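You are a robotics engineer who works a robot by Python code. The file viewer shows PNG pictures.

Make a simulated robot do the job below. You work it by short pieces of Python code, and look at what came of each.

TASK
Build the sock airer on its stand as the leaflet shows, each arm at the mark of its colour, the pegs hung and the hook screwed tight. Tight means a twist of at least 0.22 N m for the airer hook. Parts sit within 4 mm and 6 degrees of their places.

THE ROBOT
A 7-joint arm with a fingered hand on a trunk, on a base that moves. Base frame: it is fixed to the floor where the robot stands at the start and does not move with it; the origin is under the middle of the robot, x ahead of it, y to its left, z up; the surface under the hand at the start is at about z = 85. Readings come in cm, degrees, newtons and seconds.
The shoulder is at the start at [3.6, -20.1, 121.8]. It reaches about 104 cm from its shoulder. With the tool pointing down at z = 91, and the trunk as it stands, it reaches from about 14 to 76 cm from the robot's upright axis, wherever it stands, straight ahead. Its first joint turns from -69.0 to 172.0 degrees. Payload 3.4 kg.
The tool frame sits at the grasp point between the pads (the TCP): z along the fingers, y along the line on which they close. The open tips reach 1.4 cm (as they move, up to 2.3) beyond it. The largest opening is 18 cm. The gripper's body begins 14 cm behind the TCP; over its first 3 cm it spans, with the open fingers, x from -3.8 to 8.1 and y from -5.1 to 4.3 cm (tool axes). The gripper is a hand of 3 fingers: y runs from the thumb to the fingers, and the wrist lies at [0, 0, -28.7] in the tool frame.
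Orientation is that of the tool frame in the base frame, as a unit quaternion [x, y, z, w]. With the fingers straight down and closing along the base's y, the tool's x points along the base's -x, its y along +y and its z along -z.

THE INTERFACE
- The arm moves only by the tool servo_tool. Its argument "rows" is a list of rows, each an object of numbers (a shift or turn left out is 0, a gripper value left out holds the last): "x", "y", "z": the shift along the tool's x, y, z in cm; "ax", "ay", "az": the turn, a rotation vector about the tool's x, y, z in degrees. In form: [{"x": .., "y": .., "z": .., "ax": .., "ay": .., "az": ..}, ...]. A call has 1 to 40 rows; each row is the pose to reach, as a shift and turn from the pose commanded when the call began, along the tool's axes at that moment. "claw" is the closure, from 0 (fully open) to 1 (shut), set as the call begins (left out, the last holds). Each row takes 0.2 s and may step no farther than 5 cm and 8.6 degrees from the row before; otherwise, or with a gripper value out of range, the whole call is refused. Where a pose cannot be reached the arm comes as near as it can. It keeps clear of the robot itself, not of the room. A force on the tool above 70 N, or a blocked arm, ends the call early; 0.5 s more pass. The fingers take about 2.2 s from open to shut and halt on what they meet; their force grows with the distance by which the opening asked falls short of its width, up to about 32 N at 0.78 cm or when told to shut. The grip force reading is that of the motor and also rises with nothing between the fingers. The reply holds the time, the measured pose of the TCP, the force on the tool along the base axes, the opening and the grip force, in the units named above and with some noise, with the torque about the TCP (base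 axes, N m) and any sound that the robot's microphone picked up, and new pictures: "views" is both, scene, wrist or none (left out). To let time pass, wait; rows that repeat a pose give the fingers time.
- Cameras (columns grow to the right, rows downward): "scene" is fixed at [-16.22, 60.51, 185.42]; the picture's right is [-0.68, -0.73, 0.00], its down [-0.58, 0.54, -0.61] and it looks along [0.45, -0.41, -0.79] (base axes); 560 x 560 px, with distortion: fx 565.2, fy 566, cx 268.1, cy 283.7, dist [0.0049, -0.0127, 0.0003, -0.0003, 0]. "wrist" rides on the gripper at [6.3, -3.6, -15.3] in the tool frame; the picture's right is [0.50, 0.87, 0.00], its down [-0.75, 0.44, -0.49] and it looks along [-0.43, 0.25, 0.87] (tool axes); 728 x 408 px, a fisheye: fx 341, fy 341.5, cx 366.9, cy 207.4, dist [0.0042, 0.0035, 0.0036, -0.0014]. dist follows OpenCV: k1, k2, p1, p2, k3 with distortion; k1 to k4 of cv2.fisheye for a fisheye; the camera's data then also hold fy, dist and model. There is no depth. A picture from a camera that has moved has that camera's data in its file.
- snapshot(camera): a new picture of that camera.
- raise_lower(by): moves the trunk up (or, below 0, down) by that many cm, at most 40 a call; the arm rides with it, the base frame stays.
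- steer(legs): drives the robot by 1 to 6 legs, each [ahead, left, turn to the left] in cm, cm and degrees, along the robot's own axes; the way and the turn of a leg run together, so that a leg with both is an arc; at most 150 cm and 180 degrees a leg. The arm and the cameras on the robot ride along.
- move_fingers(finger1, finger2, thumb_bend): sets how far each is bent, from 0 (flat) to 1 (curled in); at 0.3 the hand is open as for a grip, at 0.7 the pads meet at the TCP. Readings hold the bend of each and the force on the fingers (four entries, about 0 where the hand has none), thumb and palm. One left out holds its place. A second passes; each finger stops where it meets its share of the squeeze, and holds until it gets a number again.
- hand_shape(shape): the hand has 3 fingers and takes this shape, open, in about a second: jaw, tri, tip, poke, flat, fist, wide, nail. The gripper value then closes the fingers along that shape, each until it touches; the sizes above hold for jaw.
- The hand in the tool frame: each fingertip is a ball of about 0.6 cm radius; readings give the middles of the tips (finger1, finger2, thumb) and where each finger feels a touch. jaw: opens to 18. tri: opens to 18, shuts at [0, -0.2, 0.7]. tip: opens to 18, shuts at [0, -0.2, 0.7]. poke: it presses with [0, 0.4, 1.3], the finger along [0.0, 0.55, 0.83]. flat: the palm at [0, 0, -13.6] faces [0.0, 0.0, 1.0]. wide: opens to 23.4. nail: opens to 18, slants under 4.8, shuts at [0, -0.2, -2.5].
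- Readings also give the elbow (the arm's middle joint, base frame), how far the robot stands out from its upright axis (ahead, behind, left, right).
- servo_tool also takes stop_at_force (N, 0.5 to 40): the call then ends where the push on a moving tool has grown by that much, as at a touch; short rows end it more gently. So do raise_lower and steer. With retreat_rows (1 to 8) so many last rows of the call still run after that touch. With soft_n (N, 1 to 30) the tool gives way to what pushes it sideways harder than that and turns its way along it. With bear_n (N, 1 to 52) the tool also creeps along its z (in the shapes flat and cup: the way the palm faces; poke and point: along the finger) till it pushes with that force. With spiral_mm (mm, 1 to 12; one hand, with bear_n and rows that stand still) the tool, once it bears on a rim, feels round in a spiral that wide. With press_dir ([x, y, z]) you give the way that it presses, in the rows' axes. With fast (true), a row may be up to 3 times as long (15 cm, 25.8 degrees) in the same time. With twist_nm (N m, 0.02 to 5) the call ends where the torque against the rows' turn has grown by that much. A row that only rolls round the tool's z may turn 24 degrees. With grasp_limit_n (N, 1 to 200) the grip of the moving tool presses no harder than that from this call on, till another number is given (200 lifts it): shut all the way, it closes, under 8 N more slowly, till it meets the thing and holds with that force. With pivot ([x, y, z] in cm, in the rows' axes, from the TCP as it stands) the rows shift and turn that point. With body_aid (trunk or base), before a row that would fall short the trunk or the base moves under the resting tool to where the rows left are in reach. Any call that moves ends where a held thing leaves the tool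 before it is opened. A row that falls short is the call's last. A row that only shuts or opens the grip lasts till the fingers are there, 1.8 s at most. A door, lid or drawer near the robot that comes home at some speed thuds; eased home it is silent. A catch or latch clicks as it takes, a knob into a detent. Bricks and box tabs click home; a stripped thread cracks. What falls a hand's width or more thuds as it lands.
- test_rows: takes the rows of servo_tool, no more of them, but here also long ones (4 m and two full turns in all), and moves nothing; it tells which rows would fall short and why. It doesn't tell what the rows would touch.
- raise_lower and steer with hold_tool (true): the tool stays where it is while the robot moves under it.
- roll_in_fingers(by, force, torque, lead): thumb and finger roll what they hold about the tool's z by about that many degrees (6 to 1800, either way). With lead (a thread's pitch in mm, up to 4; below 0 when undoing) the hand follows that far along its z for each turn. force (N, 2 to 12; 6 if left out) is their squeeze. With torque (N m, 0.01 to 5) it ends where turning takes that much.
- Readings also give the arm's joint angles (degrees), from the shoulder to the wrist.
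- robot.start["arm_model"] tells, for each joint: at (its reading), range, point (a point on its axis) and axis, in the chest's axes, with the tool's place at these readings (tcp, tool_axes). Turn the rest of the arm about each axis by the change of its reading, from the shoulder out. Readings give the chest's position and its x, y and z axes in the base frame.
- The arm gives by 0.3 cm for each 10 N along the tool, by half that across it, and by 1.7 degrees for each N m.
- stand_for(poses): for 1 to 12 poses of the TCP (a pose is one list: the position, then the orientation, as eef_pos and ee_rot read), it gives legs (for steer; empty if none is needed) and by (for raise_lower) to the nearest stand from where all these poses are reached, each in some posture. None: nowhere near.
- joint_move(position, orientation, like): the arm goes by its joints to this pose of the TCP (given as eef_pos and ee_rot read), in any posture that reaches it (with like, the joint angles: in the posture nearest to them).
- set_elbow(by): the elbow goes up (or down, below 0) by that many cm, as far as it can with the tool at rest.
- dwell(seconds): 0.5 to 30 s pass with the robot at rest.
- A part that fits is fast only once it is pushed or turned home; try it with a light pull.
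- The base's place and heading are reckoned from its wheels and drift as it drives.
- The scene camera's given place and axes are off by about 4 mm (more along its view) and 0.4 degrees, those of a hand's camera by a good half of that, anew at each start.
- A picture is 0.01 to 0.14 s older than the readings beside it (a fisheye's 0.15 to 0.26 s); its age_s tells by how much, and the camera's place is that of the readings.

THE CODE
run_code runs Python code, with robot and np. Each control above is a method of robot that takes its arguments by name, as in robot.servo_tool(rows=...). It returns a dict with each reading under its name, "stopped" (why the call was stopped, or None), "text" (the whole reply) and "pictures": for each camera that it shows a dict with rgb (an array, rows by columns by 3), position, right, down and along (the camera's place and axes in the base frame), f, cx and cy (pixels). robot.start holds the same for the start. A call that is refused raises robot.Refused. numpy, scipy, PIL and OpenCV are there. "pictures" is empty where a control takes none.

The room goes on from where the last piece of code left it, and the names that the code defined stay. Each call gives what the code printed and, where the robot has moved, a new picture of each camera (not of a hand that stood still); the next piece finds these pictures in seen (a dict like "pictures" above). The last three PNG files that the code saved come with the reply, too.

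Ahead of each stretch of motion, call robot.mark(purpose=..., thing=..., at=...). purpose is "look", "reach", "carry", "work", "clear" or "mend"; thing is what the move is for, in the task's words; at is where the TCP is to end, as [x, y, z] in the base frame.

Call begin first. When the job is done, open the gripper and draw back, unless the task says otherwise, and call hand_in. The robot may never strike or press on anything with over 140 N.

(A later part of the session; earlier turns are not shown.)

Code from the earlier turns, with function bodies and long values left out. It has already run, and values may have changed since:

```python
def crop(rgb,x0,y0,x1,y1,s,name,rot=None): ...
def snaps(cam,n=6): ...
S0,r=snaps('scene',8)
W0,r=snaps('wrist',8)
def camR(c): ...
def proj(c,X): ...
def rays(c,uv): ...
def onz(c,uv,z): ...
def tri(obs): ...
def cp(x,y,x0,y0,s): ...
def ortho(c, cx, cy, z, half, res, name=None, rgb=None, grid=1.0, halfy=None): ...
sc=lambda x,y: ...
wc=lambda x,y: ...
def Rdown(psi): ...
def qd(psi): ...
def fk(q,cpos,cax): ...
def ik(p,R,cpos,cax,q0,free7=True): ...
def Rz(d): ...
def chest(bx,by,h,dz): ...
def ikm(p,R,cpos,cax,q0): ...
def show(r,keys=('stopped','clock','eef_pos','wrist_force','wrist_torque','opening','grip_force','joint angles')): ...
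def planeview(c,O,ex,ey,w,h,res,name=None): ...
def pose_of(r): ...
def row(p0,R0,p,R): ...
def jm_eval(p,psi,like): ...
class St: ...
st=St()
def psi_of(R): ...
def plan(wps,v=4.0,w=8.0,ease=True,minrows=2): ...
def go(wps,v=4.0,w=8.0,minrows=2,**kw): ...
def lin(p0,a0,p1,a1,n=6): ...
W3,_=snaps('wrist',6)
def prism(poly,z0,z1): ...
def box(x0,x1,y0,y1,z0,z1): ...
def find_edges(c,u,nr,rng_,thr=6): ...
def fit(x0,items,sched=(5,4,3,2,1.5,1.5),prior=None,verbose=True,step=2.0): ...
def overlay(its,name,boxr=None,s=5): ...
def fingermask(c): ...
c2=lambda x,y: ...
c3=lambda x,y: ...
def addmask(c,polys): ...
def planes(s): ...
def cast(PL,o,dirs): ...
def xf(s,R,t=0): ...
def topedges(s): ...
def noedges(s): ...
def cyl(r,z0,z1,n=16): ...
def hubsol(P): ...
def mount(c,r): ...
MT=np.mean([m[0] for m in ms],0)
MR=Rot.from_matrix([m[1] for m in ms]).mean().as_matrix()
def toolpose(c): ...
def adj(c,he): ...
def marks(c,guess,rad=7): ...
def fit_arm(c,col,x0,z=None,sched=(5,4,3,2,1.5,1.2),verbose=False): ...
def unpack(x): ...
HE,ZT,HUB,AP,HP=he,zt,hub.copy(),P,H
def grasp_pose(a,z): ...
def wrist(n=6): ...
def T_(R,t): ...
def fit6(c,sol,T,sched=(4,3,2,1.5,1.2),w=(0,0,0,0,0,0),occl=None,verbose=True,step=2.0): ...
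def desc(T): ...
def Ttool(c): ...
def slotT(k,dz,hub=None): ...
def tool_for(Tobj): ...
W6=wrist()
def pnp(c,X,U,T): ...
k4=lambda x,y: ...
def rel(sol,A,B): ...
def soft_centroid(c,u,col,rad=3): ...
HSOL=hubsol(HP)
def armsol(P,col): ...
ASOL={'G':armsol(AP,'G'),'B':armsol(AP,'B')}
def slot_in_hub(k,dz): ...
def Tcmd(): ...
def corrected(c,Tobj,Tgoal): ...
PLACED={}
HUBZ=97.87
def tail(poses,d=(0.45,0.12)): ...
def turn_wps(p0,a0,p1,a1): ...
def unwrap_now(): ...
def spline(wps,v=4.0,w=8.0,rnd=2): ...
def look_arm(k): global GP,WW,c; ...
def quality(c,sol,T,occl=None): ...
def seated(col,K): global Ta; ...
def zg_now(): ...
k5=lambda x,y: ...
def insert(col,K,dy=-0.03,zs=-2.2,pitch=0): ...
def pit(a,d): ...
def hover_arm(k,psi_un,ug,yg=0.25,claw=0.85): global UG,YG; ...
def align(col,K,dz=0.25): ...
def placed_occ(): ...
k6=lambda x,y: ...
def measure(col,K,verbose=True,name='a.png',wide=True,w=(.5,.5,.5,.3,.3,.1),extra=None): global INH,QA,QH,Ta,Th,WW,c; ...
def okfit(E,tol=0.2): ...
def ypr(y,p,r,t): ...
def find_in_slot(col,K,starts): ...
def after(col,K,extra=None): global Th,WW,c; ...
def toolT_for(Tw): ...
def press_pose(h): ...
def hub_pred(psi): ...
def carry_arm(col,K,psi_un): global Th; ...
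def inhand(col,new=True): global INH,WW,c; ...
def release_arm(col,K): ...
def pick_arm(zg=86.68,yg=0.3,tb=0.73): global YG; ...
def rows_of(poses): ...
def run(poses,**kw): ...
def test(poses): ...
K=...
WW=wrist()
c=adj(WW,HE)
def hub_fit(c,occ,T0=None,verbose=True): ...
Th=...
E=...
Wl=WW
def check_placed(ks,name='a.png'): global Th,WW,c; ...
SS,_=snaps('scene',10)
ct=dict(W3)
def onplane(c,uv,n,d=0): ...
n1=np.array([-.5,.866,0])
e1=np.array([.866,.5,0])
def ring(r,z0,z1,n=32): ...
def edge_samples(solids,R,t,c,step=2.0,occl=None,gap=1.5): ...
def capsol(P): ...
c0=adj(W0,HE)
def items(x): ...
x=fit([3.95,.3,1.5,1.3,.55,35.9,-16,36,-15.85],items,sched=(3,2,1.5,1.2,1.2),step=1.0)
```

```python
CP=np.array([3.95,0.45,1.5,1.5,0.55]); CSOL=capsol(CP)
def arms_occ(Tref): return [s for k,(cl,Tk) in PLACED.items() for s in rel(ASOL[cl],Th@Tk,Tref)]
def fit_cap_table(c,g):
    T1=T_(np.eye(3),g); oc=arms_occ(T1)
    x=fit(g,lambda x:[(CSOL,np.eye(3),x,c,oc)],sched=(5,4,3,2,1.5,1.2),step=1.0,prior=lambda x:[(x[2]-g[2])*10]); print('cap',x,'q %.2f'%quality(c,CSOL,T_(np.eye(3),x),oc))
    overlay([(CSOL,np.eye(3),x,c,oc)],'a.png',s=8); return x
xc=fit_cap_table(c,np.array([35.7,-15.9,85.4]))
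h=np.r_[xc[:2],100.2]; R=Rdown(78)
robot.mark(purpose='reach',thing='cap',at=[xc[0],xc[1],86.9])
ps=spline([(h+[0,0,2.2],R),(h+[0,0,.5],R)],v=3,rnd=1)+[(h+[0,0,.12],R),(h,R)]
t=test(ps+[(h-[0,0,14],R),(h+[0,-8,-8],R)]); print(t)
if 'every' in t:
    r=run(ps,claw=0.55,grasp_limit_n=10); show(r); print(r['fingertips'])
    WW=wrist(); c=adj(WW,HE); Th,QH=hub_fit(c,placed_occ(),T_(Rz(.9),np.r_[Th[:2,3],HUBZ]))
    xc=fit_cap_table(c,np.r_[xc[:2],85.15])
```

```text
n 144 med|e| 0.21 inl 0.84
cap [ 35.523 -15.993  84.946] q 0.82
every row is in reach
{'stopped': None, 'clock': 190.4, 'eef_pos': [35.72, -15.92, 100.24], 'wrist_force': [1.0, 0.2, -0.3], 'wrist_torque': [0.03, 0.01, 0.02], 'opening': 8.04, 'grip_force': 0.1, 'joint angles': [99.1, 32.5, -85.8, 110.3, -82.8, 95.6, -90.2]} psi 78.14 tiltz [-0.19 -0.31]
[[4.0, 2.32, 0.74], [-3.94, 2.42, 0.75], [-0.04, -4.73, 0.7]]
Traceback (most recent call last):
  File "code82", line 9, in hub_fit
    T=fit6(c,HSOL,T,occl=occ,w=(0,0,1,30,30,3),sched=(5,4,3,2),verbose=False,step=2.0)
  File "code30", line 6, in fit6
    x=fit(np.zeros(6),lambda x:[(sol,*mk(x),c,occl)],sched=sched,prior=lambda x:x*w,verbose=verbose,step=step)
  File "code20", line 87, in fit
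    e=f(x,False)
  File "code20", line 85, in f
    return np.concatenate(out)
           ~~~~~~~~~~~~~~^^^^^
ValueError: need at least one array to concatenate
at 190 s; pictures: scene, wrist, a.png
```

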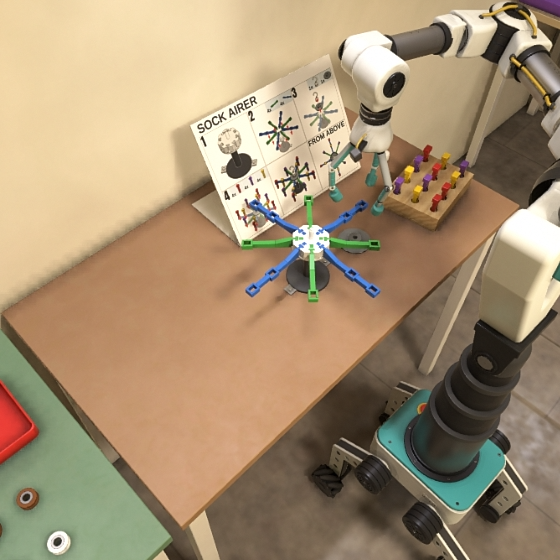

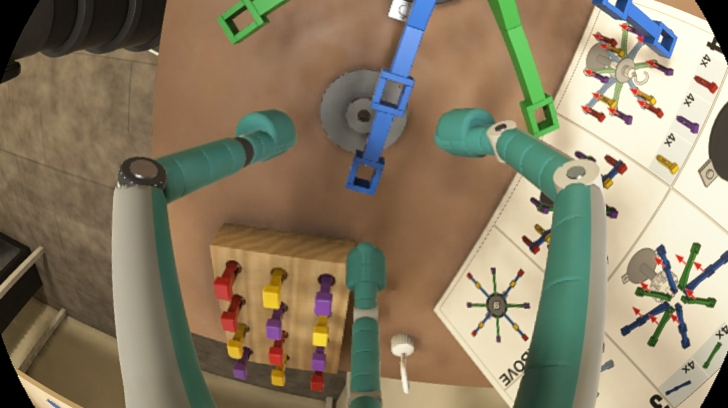

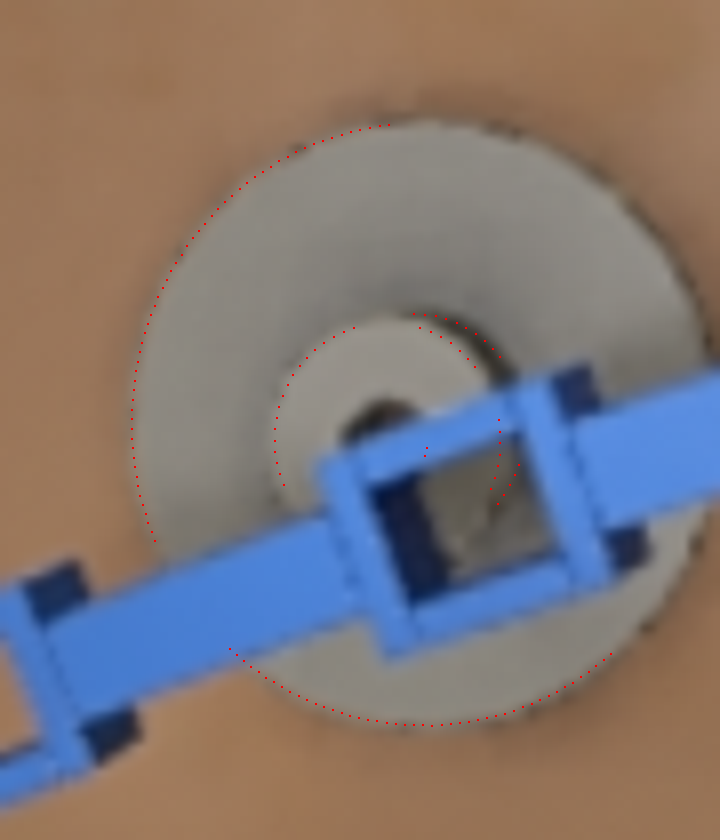

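```python
Wcap=WW
Th=T_(Rz(.9),[35.9,-.5,HUBZ])
xc=fit_cap_table(c,np.r_[xc[:2],85.15])
off=st.p-c['tp'][0]; print(off)
print('blue tip',onz(c,[(363,177)],96.3),'green7',onz(c,[(541,116)],96.5),'green5',onz(c,[(241,22)],96.5))
for a in (30,150,270):
    d=st.R@np.array([np.cos(np.radians(a)),np.sin(np.radians(a)),0]); print(a,(xc+d*4.6)[:2],(xc+d*6.6)[:2])
crop(WW['rgb'],200,215,430,408,6,'b.png')
```

```text
n 212 med|e| 0.31 inl 0.76
cap [ 35.599 -16.073  84.757] q 0.76
[-0.166 -0.088  0.008]
blue tip [[ 36.094 -17.36   96.3  ]] green7 [[45.171 -9.81  96.5  ]] green5 [[ 26.761 -10.195  96.5  ]]
30 [ 38.677 -12.654] [ 40.015 -11.168]
150 [ 37.02  -20.447] [ 37.638 -22.35 ]
270 [ 31.099 -15.116] [ 29.143 -14.7  ]
at 190 s; pictures: a.png, b.png
```

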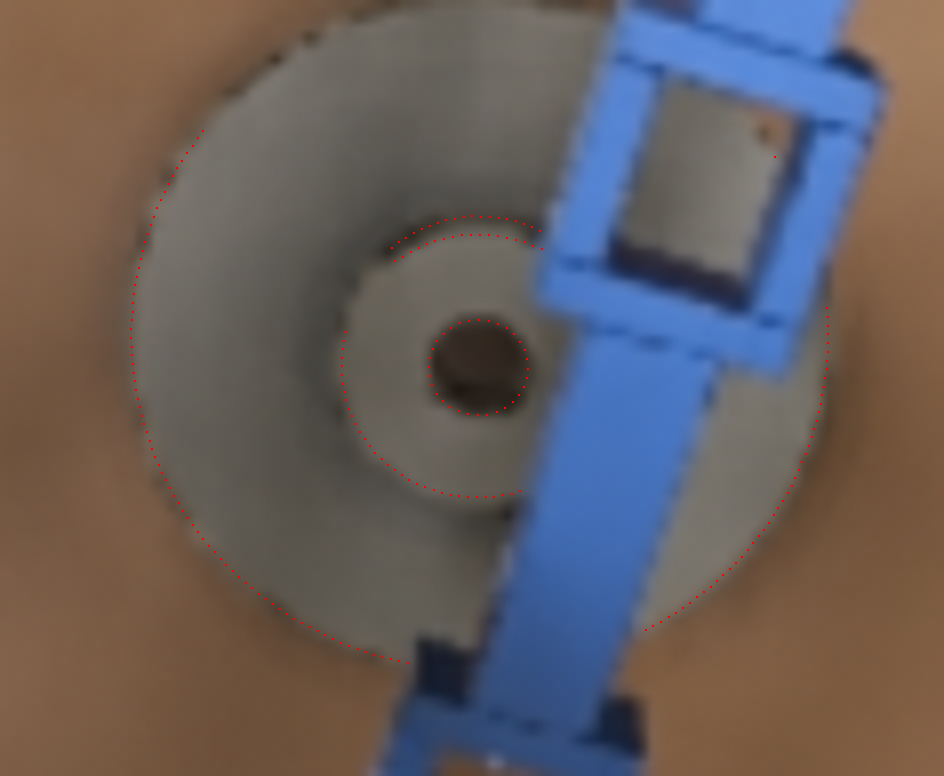

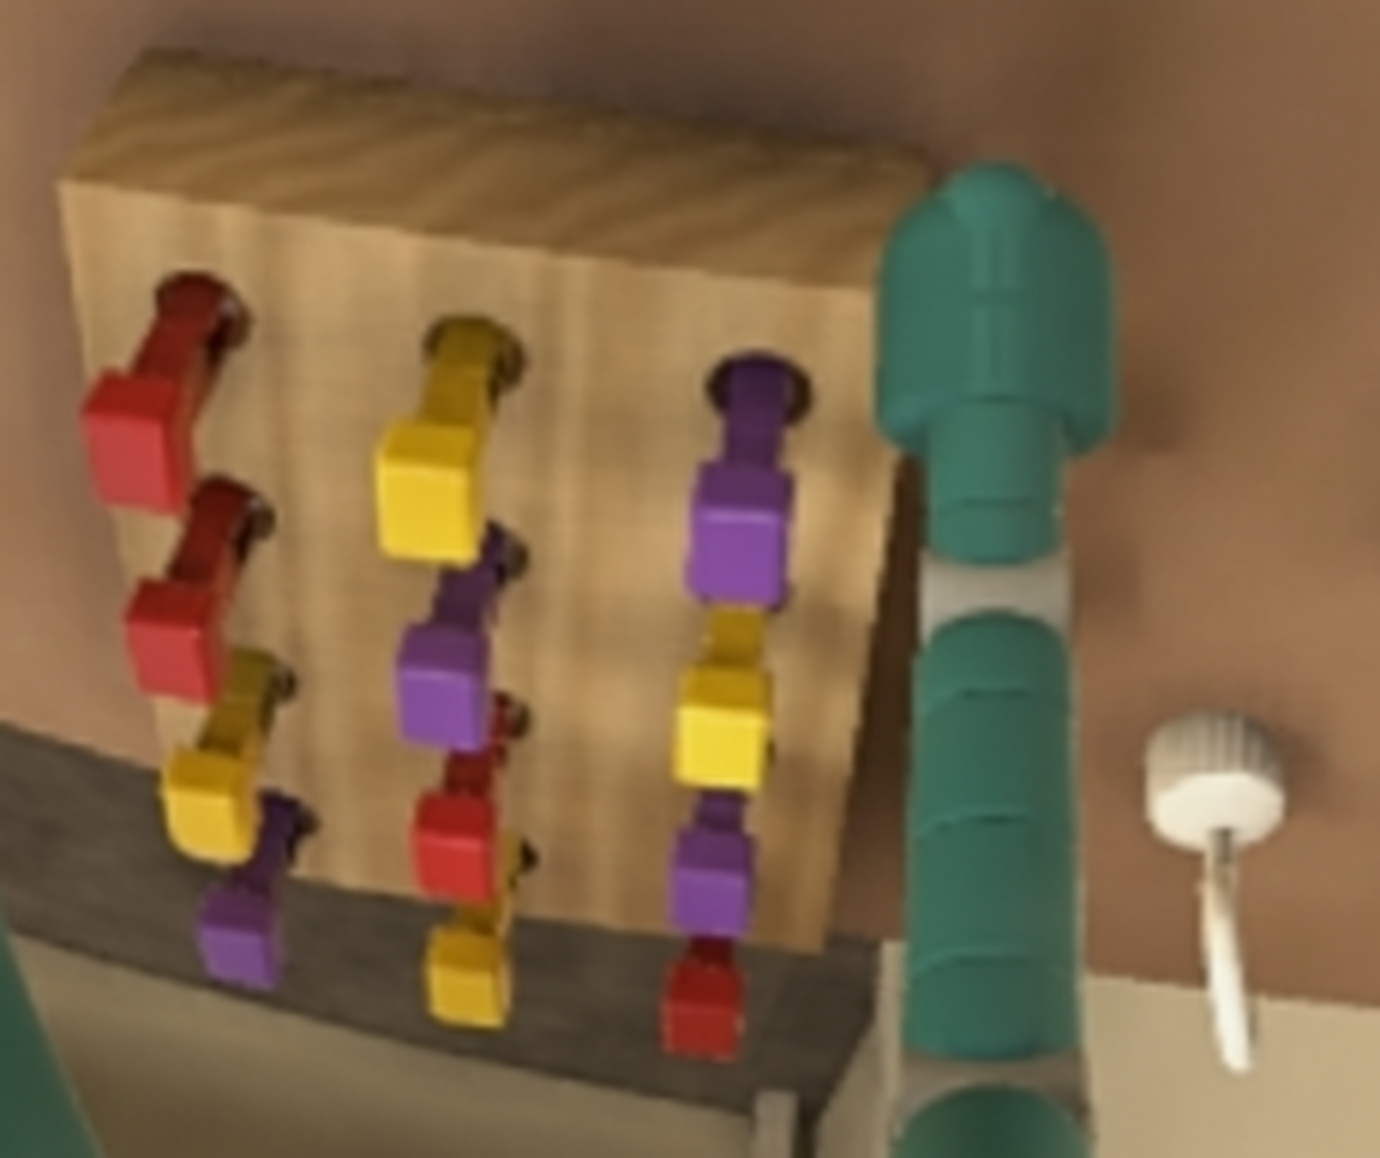

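```python
g=np.r_[xc[:2]+off[:2]*0.7,86.9]; R=Rdown(70)
r=run([(np.r_[g[:2],99],Rdown(75)),(np.r_[g[:2],96.5],R),(np.r_[g[:2],93.6],R)],views='none'); 
r=run([(np.r_[g[:2],z],R) for z in (91.5,89.5,88.6,88.35,88.3)],claw=0.73); show(r); print(r['fingertips'],r['finger forces'])
WW=wrist(); c=adj(WW,HE); xc=fit_cap_table(c,np.r_[xc[:2],85.15]); print(np.linalg.inv(Ttool(c))@np.r_[xc,1])
```

```text
{'stopped': None, 'clock': 192.7, 'eef_pos': [35.64, -16.12, 88.34], 'wrist_force': [0.0, -0.1, 0.6], 'wrist_torque': [0.01, 0.01, 0.01], 'opening': 4.8, 'grip_force': 0.1, 'joint angles': [90.1, 33.1, -93.2, 111.2, -94.0, 86.8, -82.4]} psi 70.21 tiltz [-0.25 -0.04]
[[2.62, 1.54, 0.64], [-2.56, 1.48, 0.68], [0.09, -2.96, 0.69]] [0.0, 0.0, 0.0, 0.0, 0.0, 0.0]
n 181 med|e| 0.50 inl 0.62
cap [ 35.546 -16.179  85.228] q 0.59
[ 0.093 -0.003  3.277  1.   ]
at 193 s; pictures: scene, wrist, a.png
```

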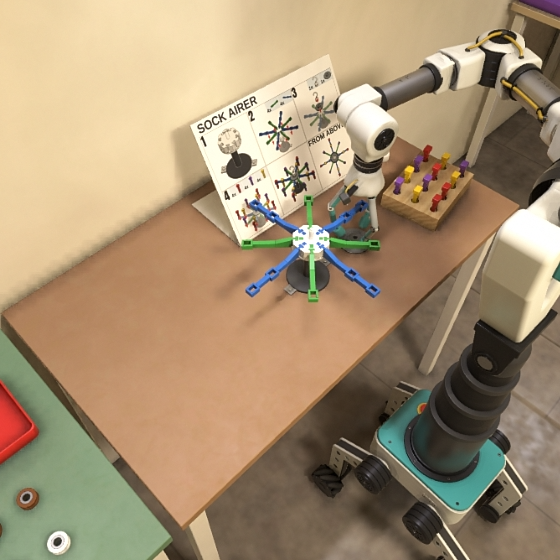

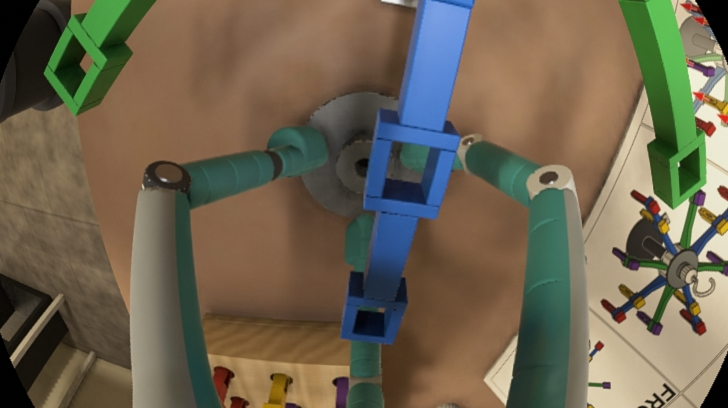

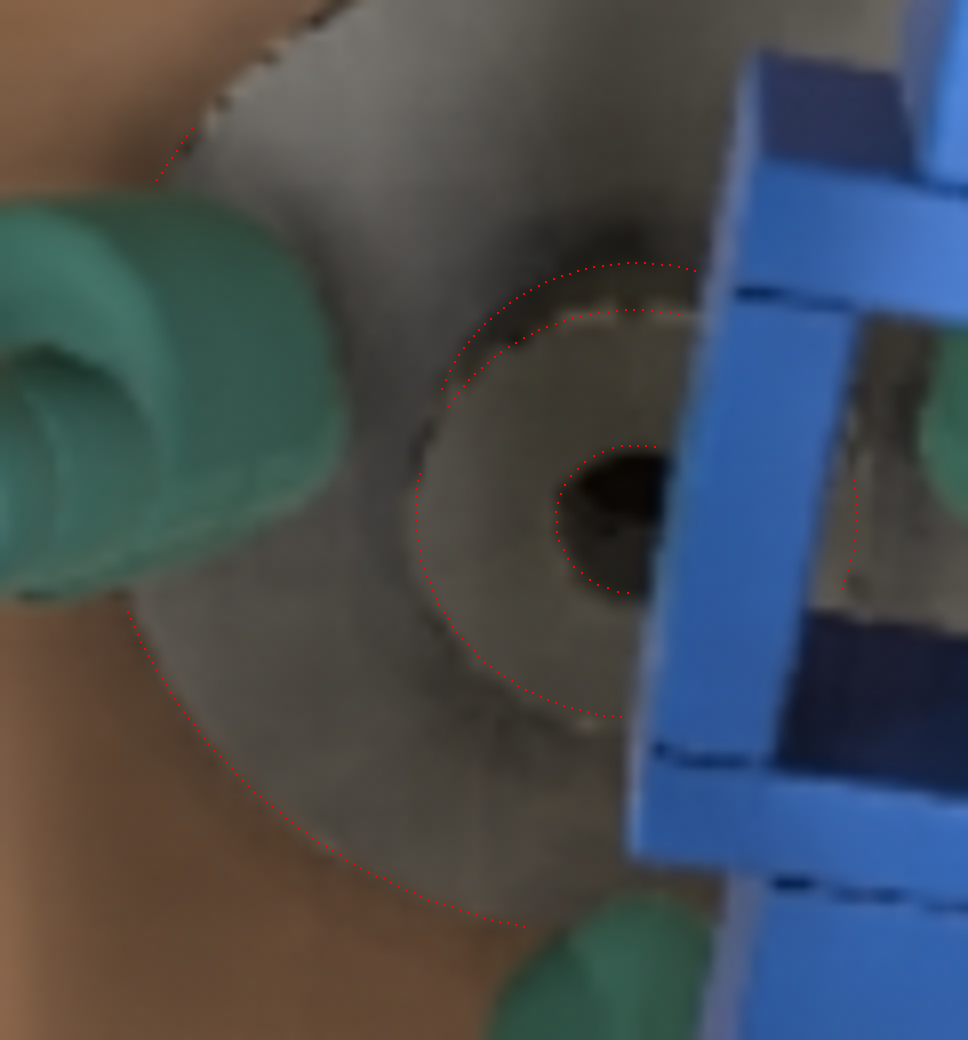

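```python
p0=st.p+0.06*st.R[:,0]
r=run([(np.r_[p0[:2],z],st.R) for z in (87.85,87.4,87.1,86.85,86.65,86.45,86.3)],stop_at_force=3); show(r); print(r['finger forces'])
st.p[:2]=p0[:2]+(st.p[:2]-p0[:2])*0; st.R=Rdown(70)
r=run([(st.p+[0,0,0.12],st.R)]); r=run([(st.p,st.R)],claw=1.0,grasp_limit_n=10); print(r['text'])
```

```text
STOPPED stopped in row 7: the force on the tool changed by as much as was asked; the commanded pose now lies on the row's line, as far along as the tool got
{'stopped': "stopped in row 7: the force on the tool changed by as much as was asked; the commanded pose now lies on the row's line, as far along as the tool got", 'clock': 194.6, 'eef_pos': [35.67, -15.97, 86.87], 'wrist_force': [0.1, 0.0, 0.8], 'wrist_torque': [0.0, -0.01, -0.04], 'opening': 4.85, 'grip_force': 0.1, 'joint angles': [88.8, 32.8, -93.9, 110.7, -95.5, 85.7, -82.5]} psi 70.21 tiltz [-0.09 -0.07]
[0.3, 0.2, 0.1, 0.1, 0.0, 0.1]
clock: 196.5
eef_pos: [35.69, -16.16, 86.96]
ee_rot: [0.818, 0.575, -0.001, 0.0]
wrist_force: [-0.5, 0.3, 0.1]
mean force: [0.0, 0.03, 0.2]
wrist_torque: [0.01, -0.01, -0.01]
opening: 2.87
grip_force: 9.7
shape: jaw
bend: [0.64, 0.64, 0.64]
finger forces: [8.9, 8.3, 0.0, 0.1, 8.6, 0.1]
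fingertips: [[1.9, 1.05, 0.69], [-1.82, 1.03, 0.74], [0.01, -1.72, 0.59]]
touch: [[1.45, 1.01, 0.68], [-1.4, 0.9, 0.71], [0.13, -1.26, 0.61]]
joint angles: [88.9, 33.0, -93.9, 110.9, -95.4, 85.8, -82.5]
elbow: [31.02, -51.0, 118.83]
joints allow a turn about the tool's z of: [260.0, -90.0]
trunk travel left (down, up): [-32.4, 21.9]
robot x, y, heading: [-5.89, -12.14, -0.6]
stands out: [52.7, 27.6, 27.0, 45.5]
chest position: [-3.91, -12.71, 121.74]
chest axes: [[0.9984, -0.0087, -0.0565], [0.0089, 1.0, 0.0033], [0.0565, -0.0038, 0.9984]]
at 197 s; pictures: scene, wrist
```

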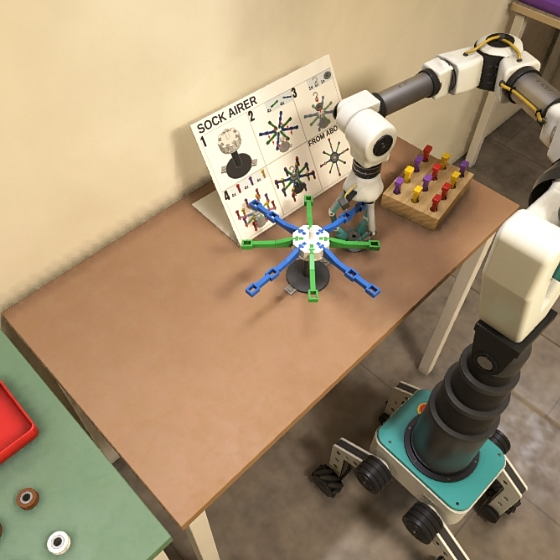

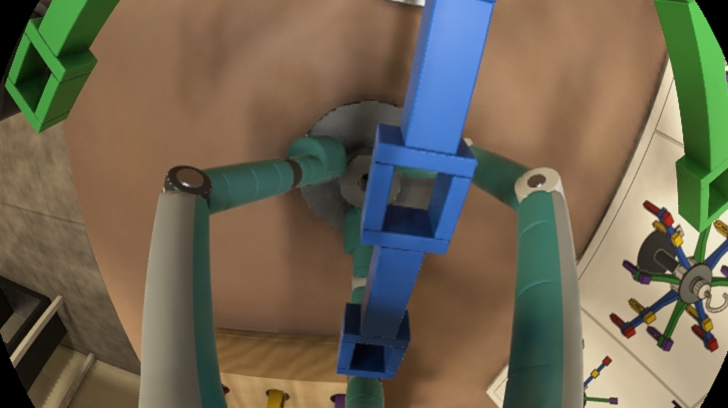

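```python
c6=adj(W6,HE); u=cp(752,443,335,0,7)
hs=np.linspace(1.5,4,251); U=proj(c6,np.c_[np.full(251,35.885),np.full(251,-0.59),97.855+hs]); i=np.linalg.norm(U-u,axis=1).argmin(); STUD=hs[i]; print('stud height',STUD,U[i]-u)
zc=HUBZ+STUD+0.7+1.86
R=Rdown(70); hp=np.array([35.93,-0.55,zc])
robot.mark(purpose='carry',thing='cap',at=[35.9,-0.5,HUBZ+1.86])
x0_=st.p[0]
ps=spline([([x0_,-16.5,87.9],R),([x0_,-21,89.6],R),([x0_,-24.3,92],R),([x0_,-24.5,98.5],R),([x0_,-21,102.5],R),([35.9,-6,zc+1.2],R),(hp+[0,0,.6],R)],v=2.8,rnd=1)+[(hp+[0,0,.2],R),(hp+[0,0,.04],R),(hp,R)]
print(np.array([p for p,_ in ps]).round(1).tolist()); t=test(ps); print(t)
if 'every' in t:
    r=run(ps); show(r); print(r['fingertips'],r['finger forces'])
    WW=wrist(); crop(WW['rgb'],230,30,510,290,4,'a.png')
```

```text
stud height 3.0 [ 0.233 -0.532]
[[35.5, -17.2, 88.0], [35.5, -19.3, 89.0], [35.5, -21.6, 90.2], [35.5, -23.4, 91.8], [35.5, -24.2, 94.1], [35.5, -24.3, 96.6], [35.5, -23.7, 99.0], [35.5, -22.2, 101.0], [35.5, -20.1, 102.3], [35.6, -17.6, 103.0], [35.7, -15.0, 103.4], [35.7, -12.4, 103.7], [35.8, -9.7, 104.1], [35.9, -7.1, 104.4], [35.9, -4.5, 104.4], [35.9, -2.2, 104.2], [35.9, -0.6, 104.0], [35.9, -0.6, 103.6], [35.9, -0.6, 103.5], [35.9, -0.6, 103.4]]
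every row is in reach
{'stopped': None, 'clock': 200.8, 'eef_pos': [36.09, -0.52, 103.44], 'wrist_force': [-0.7, 0.2, -0.4], 'wrist_torque': [0.0, -0.01, -0.01], 'opening': 2.88, 'grip_force': 10.5, 'joint angles': [103.6, 9.3, -86.3, 92.9, -79.4, 94.8, -76.4]} psi 70.30 tiltz [-0.13  0.19]
[[1.9, 1.05, 0.69], [-1.77, 1.09, 0.76], [0.01, -1.72, 0.59]] [10.6, 9.8, 0.0, 0.0, 7.2, 0.1]
at 201 s; pictures: scene, wrist, a.png
```

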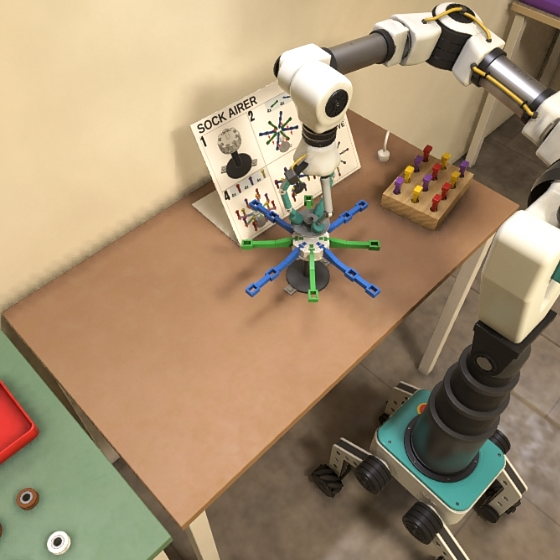

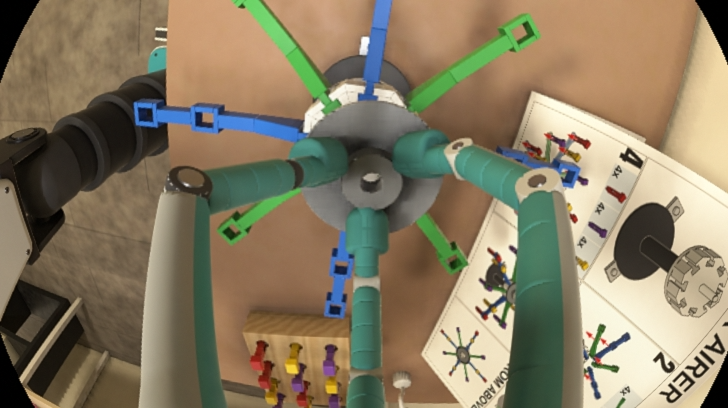

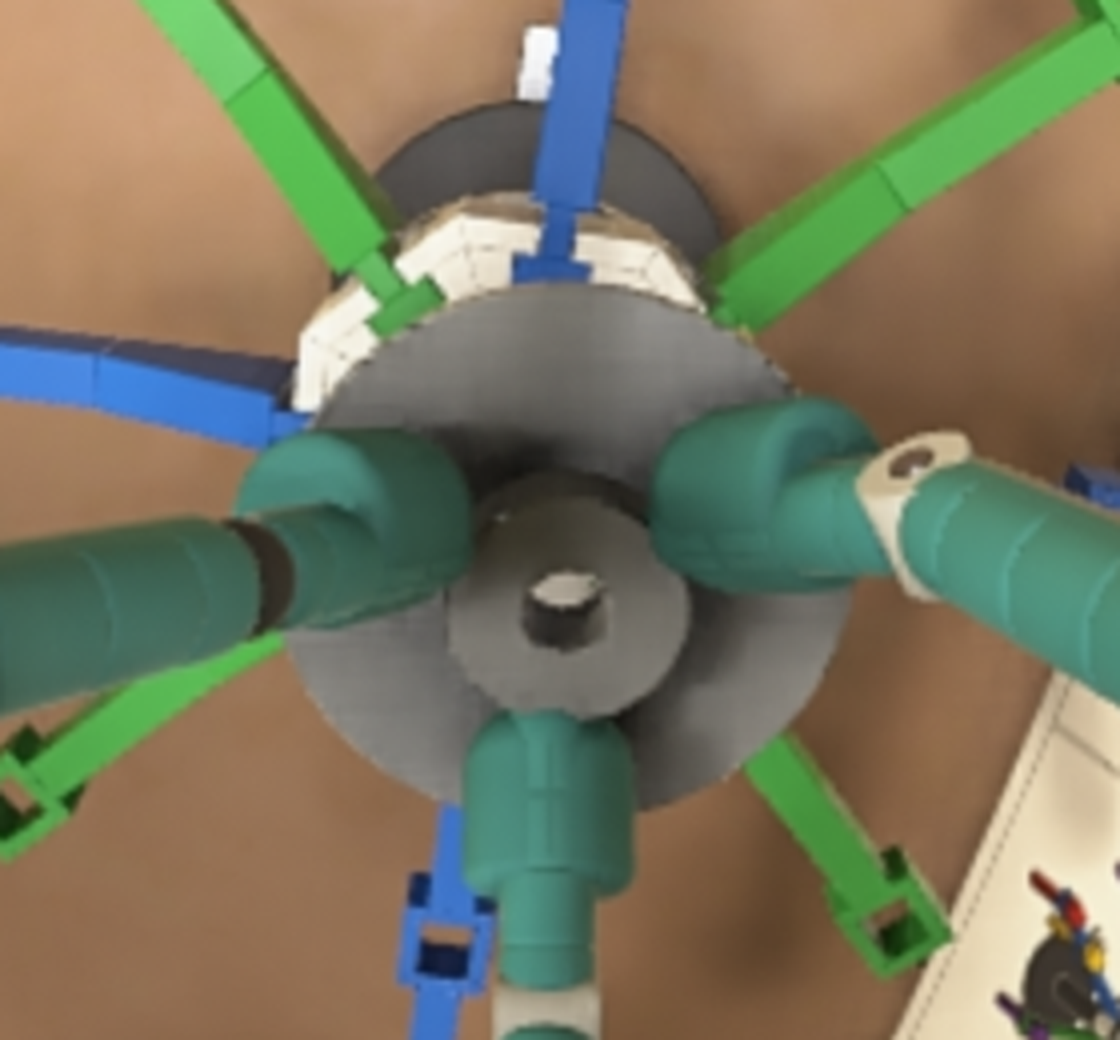

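```python
Wh=WW
KN=[[(135,408),(145,170),(175,158),(212,170),(228,408)],[(505,408),(515,170),(545,160),(575,172),(595,408)],[(440,135),(478,130),(478,180),(455,180)],[(348,270),(386,270),(386,408),(348,408)],[(283,155),(305,155),(305,192),(283,192)]]
addmask(Wh,KN); addmask(Wl,[[(135,408),(165,170),(215,165),(240,180),(240,408)],KN[1],KN[2],KN[3]])
cl=adj(Wl,HE); Thl,q=hub_fit(cl,placed_occ(),T_(Rz(.9),[35.9,-.3,HUBZ]))
def armT(k,droop=-2.3,dz=-2.12,dx=0,yaw=0): return slot_in_hub(k,dz)@ypr(yaw,droop,0,[dx,0,0])
def items(x):
    out=[]
    for i,k in enumerate((6,0,1)):
        T=Thl@armT(k,x[1],-2.12,x[2],x[3+i]); sol=[xf(s,np.diag([x[0],1,1])) for s in ASOL['G' if k%2 else 'B']]
        out.append((sol,T[:3,:3],T[:3,3],cl,rel(HSOL,Thl,T)))
    return out
x=fit([1,-2.3,0,0,0,0],items,sched=(3,2,1.5,1.2),step=1.0); print(x)
```

```text
hub pos [35.972 -0.331 97.872] yaw 0.96 pitch 0.52 roll 0.36 q 1.00
n 1837 med|e| 0.20 inl 0.88
[ 0.997 -2.181  0.012  0.093 -0.189  0.061]
at 201 s; pictures: none, as the robot has not moved
```

```python
for k in range(8): PLACED[k]=('G' if k%2 else 'B',armT(k,-2.2,-2.12,0))
AIR=[s for k,(cl_,Tk) in PLACED.items() for s in rel([xf(s,np.diag([.997,1,1])) for s in ASOL[cl_]],Tk,np.eye(4))]
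c=adj(Wh,HE); Tt=Ttool(c)
def items(x):
    T=Tt@ypr(0,x[3],180+x[4],[x[0],x[1],1.42+x[6]]); return [(capsol([x[5],x[6],x[7],x[6]+x[8],x[2]]),T[:3,:3],T[:3,3],c)]
x=fit([0.05,0.15,.55,0,0,3.95,.4,1.55,1.05],items,sched=(4,3,2,1.5,1.2),step=1.0,prior=lambda x:[(x[6]-.4)*10,x[3]*1,x[4]*1]); print(x)
CP=np.array([x[5],x[6],x[7],x[6]+x[8],x[2]]); CSOL=capsol(CP); itc=items(x)[0]; Tcap=T_(itc[1],itc[2]); print('cap',desc(Tcap))
T1=T_(Rz(.9),[35.95,-.55,HUBZ]); oc=rel(CSOL,Tcap,T1)
Th=fit6(c,AIR+HSOL,T1,occl=oc,sched=(4,3,2,1.5,1.2),w=(0,0,0,1,1,0)); print('airer',desc(Th),quality(c,AIR+HSOL,Th,oc))
print('cap in hub frame',desc(np.linalg.inv(Th)@Tcap))
overlay([itc,(AIR+HSOL,Th[:3,:3],Th[:3,3],c,oc)],'a.png',(120,0,600,330),3)
overlay([itc],'b.png',(295,90,455,245),7)
```

```text
n 391 med|e| 0.20 inl 0.85
[ 0.034  0.422  0.555 -0.424  1.571  4.001  0.048  1.537  1.178]
cap pos [ 36.418  -0.56  102.101] yaw 70.26 pitch 0.30 roll 1.70
n 1376 med|e| 0.18 inl 0.95
airer pos [35.726 -0.431 97.86 ] yaw 0.92 pitch -0.22 roll 0.41 0.9236641221374046
cap in hub frame pos [ 0.706 -0.11   4.239] yaw 69.34 pitch 0.76 roll 1.77
at 201 s; pictures: a.png, b.png
```

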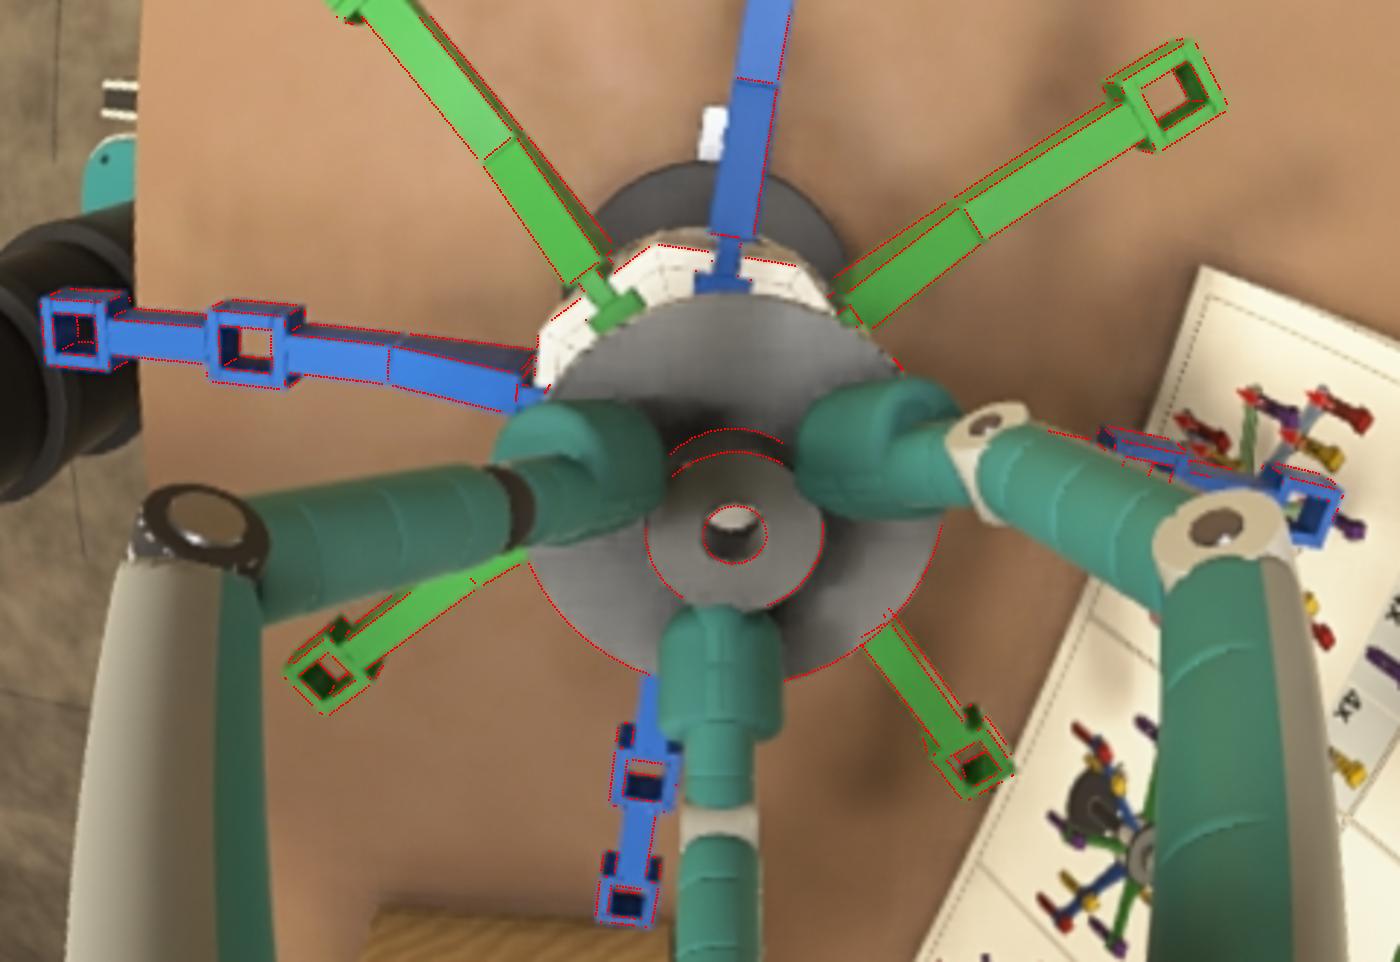

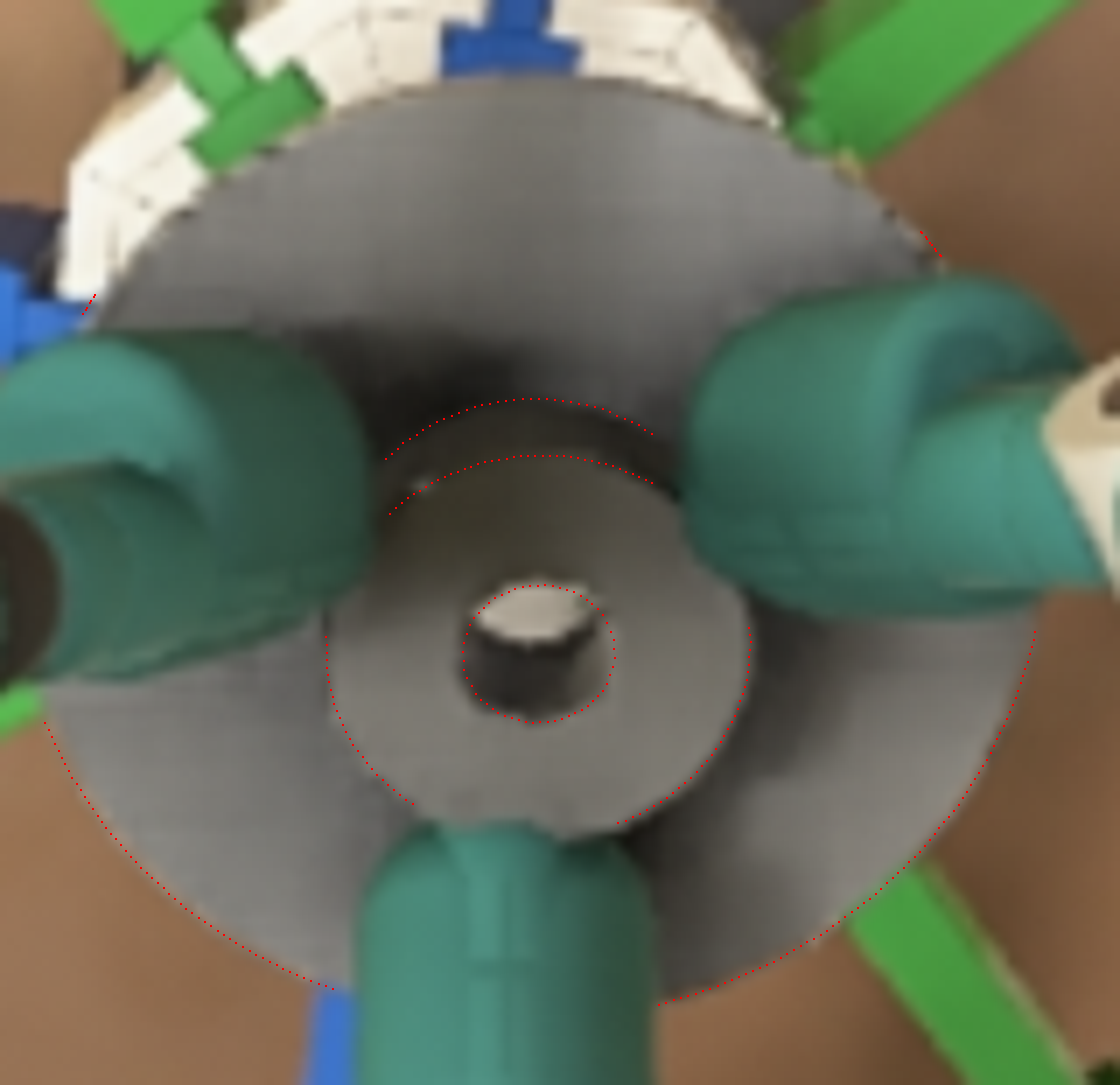

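```python
CP=np.array([3.97,0.3,1.53,1.42,0.555])
CFIT=[topedges(cyl(3.97,0.299,0.3,48)),ring(1.53,0.3,1.42,32),topedges(cyl(.555,1.3,1.425,32))+(1,)]; CSOL=capsol(CP)
def meas_cap(x0,new=True):
    global WW,c,Tcap,Th,xcap
    if new: WW=wrist(); addmask(WW,KN)
    c=adj(WW,HE); Tt=Ttool(c)
    def items(x):
        T=Tt@ypr(0,x[3],180+x[4],x[:3]); return [(CFIT,T[:3,:3],T[:3,3],c)]
    xcap=fit(x0,items,sched=(3,2,1.5,1.2),step=1.0,prior=lambda x:[(x[2]-1.62)*15,x[3]*2,x[4]*2]); print('cap in hand',xcap)
    itc=items(xcap)[0]; Tcap=T_(itc[1],itc[2]); T1=T_(Rz(.9),np.r_[Th[:2,3],HUBZ]); oc=rel(CSOL,Tcap,T1)
    Th=fit6(c,AIR+HSOL,T1,occl=oc,sched=(5,4,3,2,1.5,1.2),w=(0,0,0,1,1,0)); print('airer',desc(Th),quality(c,AIR+HSOL,Th,oc))
    E=np.linalg.inv(Th)@Tcap; print('cap in hub frame',desc(E))
    overlay([itc,(AIR+HSOL,Th[:3,:3],Th[:3,3],c,oc)],'b.png',(275,60,475,255),5.5); return E
E=meas_cap([0.05,0.4,1.62,0,0],new=False)
Goal=Th@T_(Rz(psi_of(E)),[0,0,STUD+0.35])
p,R=corrected(c,Tcap,Goal); print(p,desc(T_(R,p)))
r=run(plan([(p+[0,0,.06],R)],v=0.8,w=2)+[(p+[0,0,.02],R),(p,R)]); show(r)
E=meas_cap(xcap)
```

```text
n 426 med|e| 0.24 inl 0.81
cap in hand [ 0.086  0.386  1.567 -0.202  1.869]
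n 1375 med|e| 0.17 inl 0.95
airer pos [35.726 -0.431 97.86 ] yaw 0.92 pitch -0.22 roll 0.41 0.9314205738278516
cap in hub frame pos [ 0.69  -0.05   4.141] yaw 69.34 pitch 0.54 roll 2.07
[ 35.185  -0.499 102.62 ] pos [ 35.185  -0.499 102.62 ] yaw 70.01 pitch -0.54 roll 177.93
{'stopped': None, 'clock': 202.1, 'eef_pos': [35.4, -0.51, 102.68], 'wrist_force': [-0.5, 0.3, -1.0], 'wrist_torque': [0.0, 0.0, 0.0], 'opening': 2.77, 'grip_force': 10.0, 'joint angles': [103.9, 9.0, -87.0, 95.5, -81.2, 94.0, -73.6]} psi 70.12 tiltz [ 2.01 -0.27]
n 428 med|e| 0.28 inl 0.82
cap in hand [ 0.067  0.409  1.609 -0.2    0.658]
n 1442 med|e| 0.19 inl 0.93
airer pos [35.756 -0.553 97.803] yaw 0.82 pitch -0.11 roll 0.41 0.9075907590759076
cap in hub frame pos [ 0.035 -0.068  3.277] yaw 69.26 pitch 0.32 roll -1.36
at 202 s; pictures: scene, wrist, b.png
```

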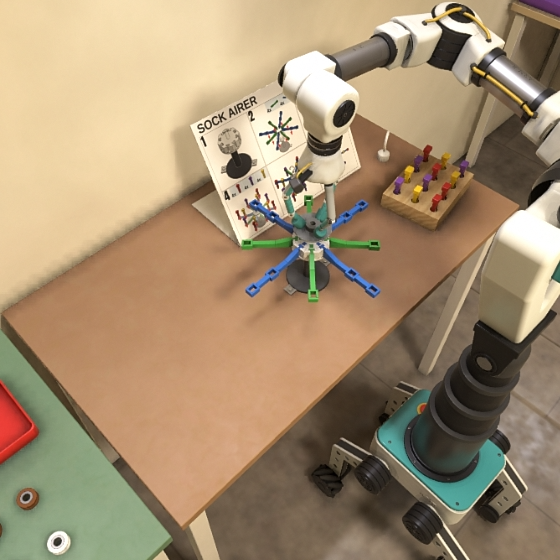

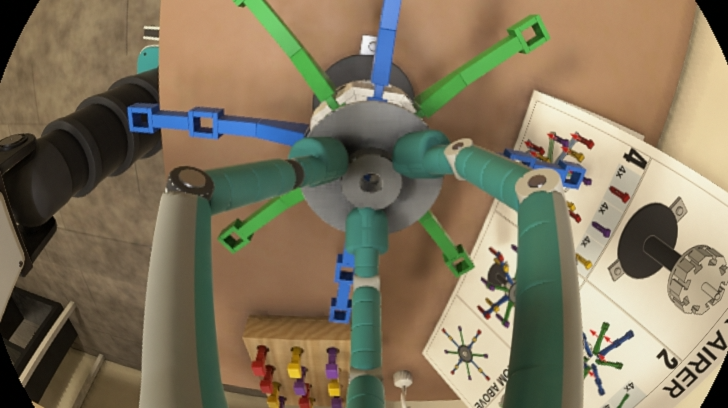

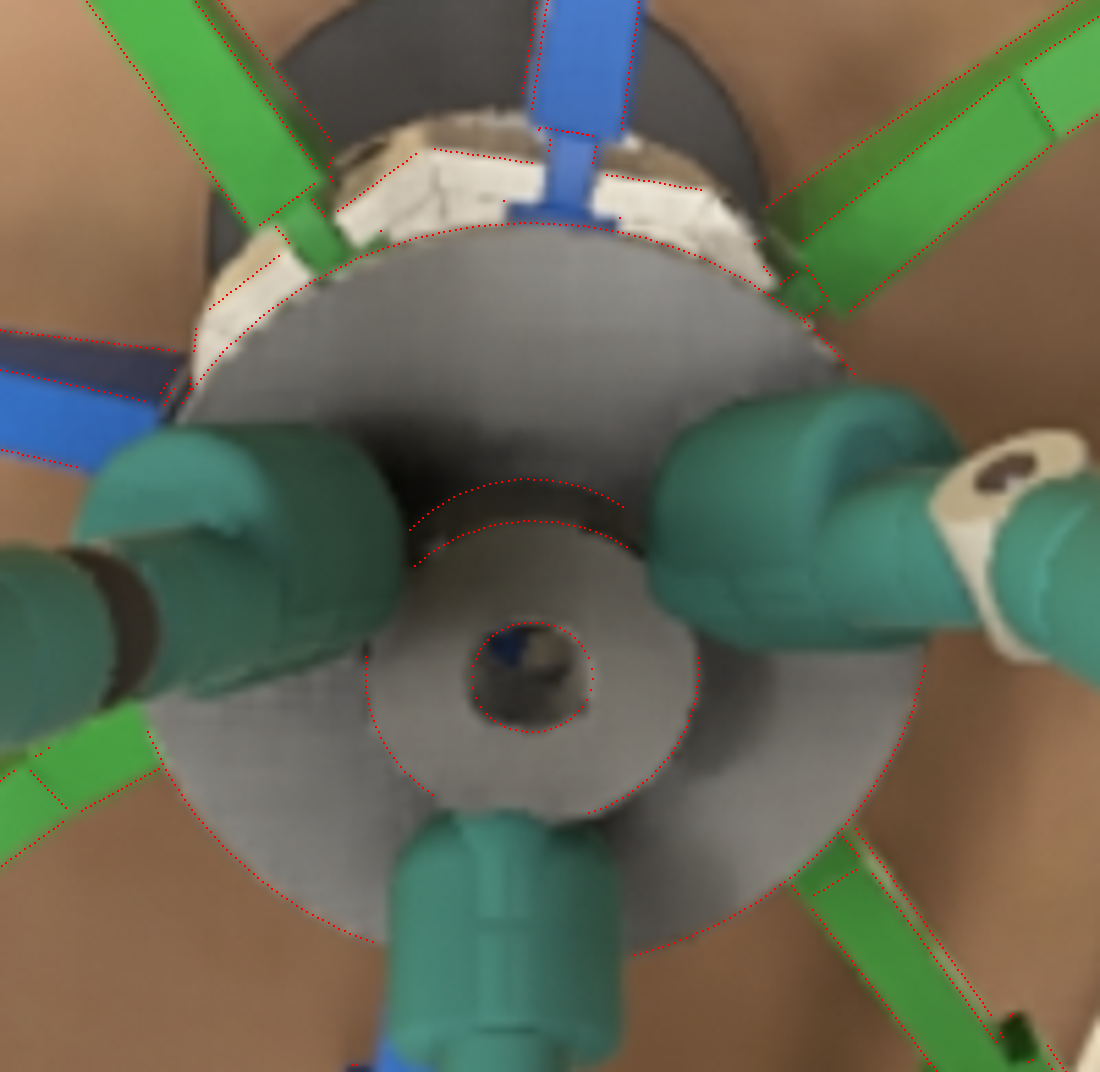

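```python
G=lambda z: corrected(c,Tcap,Th@ypr(psi_of(E),0.1,-0.5,[0,0,z]))
r=run([G(z) for z in (3.2,2.95,2.65,2.3,1.85,1.35,0.85,0.4,0.15,-0.05,-0.2)],stop_at_force=4); show(r); print(r['fingertips'],r['finger forces'])
E=meas_cap(xcap)
```

```text
STOPPED stopped in row 11: the force on the tool changed by as much as was asked; the commanded pose now lies on the row's line, as far along as the tool got
{'stopped': "stopped in row 11: the force on the tool changed by as much as was asked; the commanded pose now lies on the row's line, as far along as the tool got", 'clock': 204.9, 'eef_pos': [35.18, -0.47, 99.54], 'wrist_force': [-0.3, 0.5, 1.7], 'wrist_torque': [-0.01, 0.0, 0.01], 'opening': 2.8, 'grip_force': 10.3, 'joint angles': [101.0, 9.5, -88.5, 96.3, -83.3, 91.6, -73.7]} psi 70.38 tiltz [1.2  0.29]
[[1.9, 1.05, 0.69], [-1.68, 1.13, 0.58], [0.04, -1.68, 0.7]] [10.6, 10.2, 0.0, 0.0, 6.6, 0.1]
n 405 med|e| 0.33 inl 0.72
cap in hand [ 0.026  0.407  1.635 -0.235  1.088]
n 1585 med|e| 0.16 inl 0.90
airer pos [35.671 -0.512 97.979] yaw 0.87 pitch -0.27 roll 0.36 0.8886883273164862
cap in hub frame pos [-0.036 -0.008  0.111] yaw 69.34 pitch -0.10 roll 0.18
at 205 s; pictures: scene, wrist, b.png
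```

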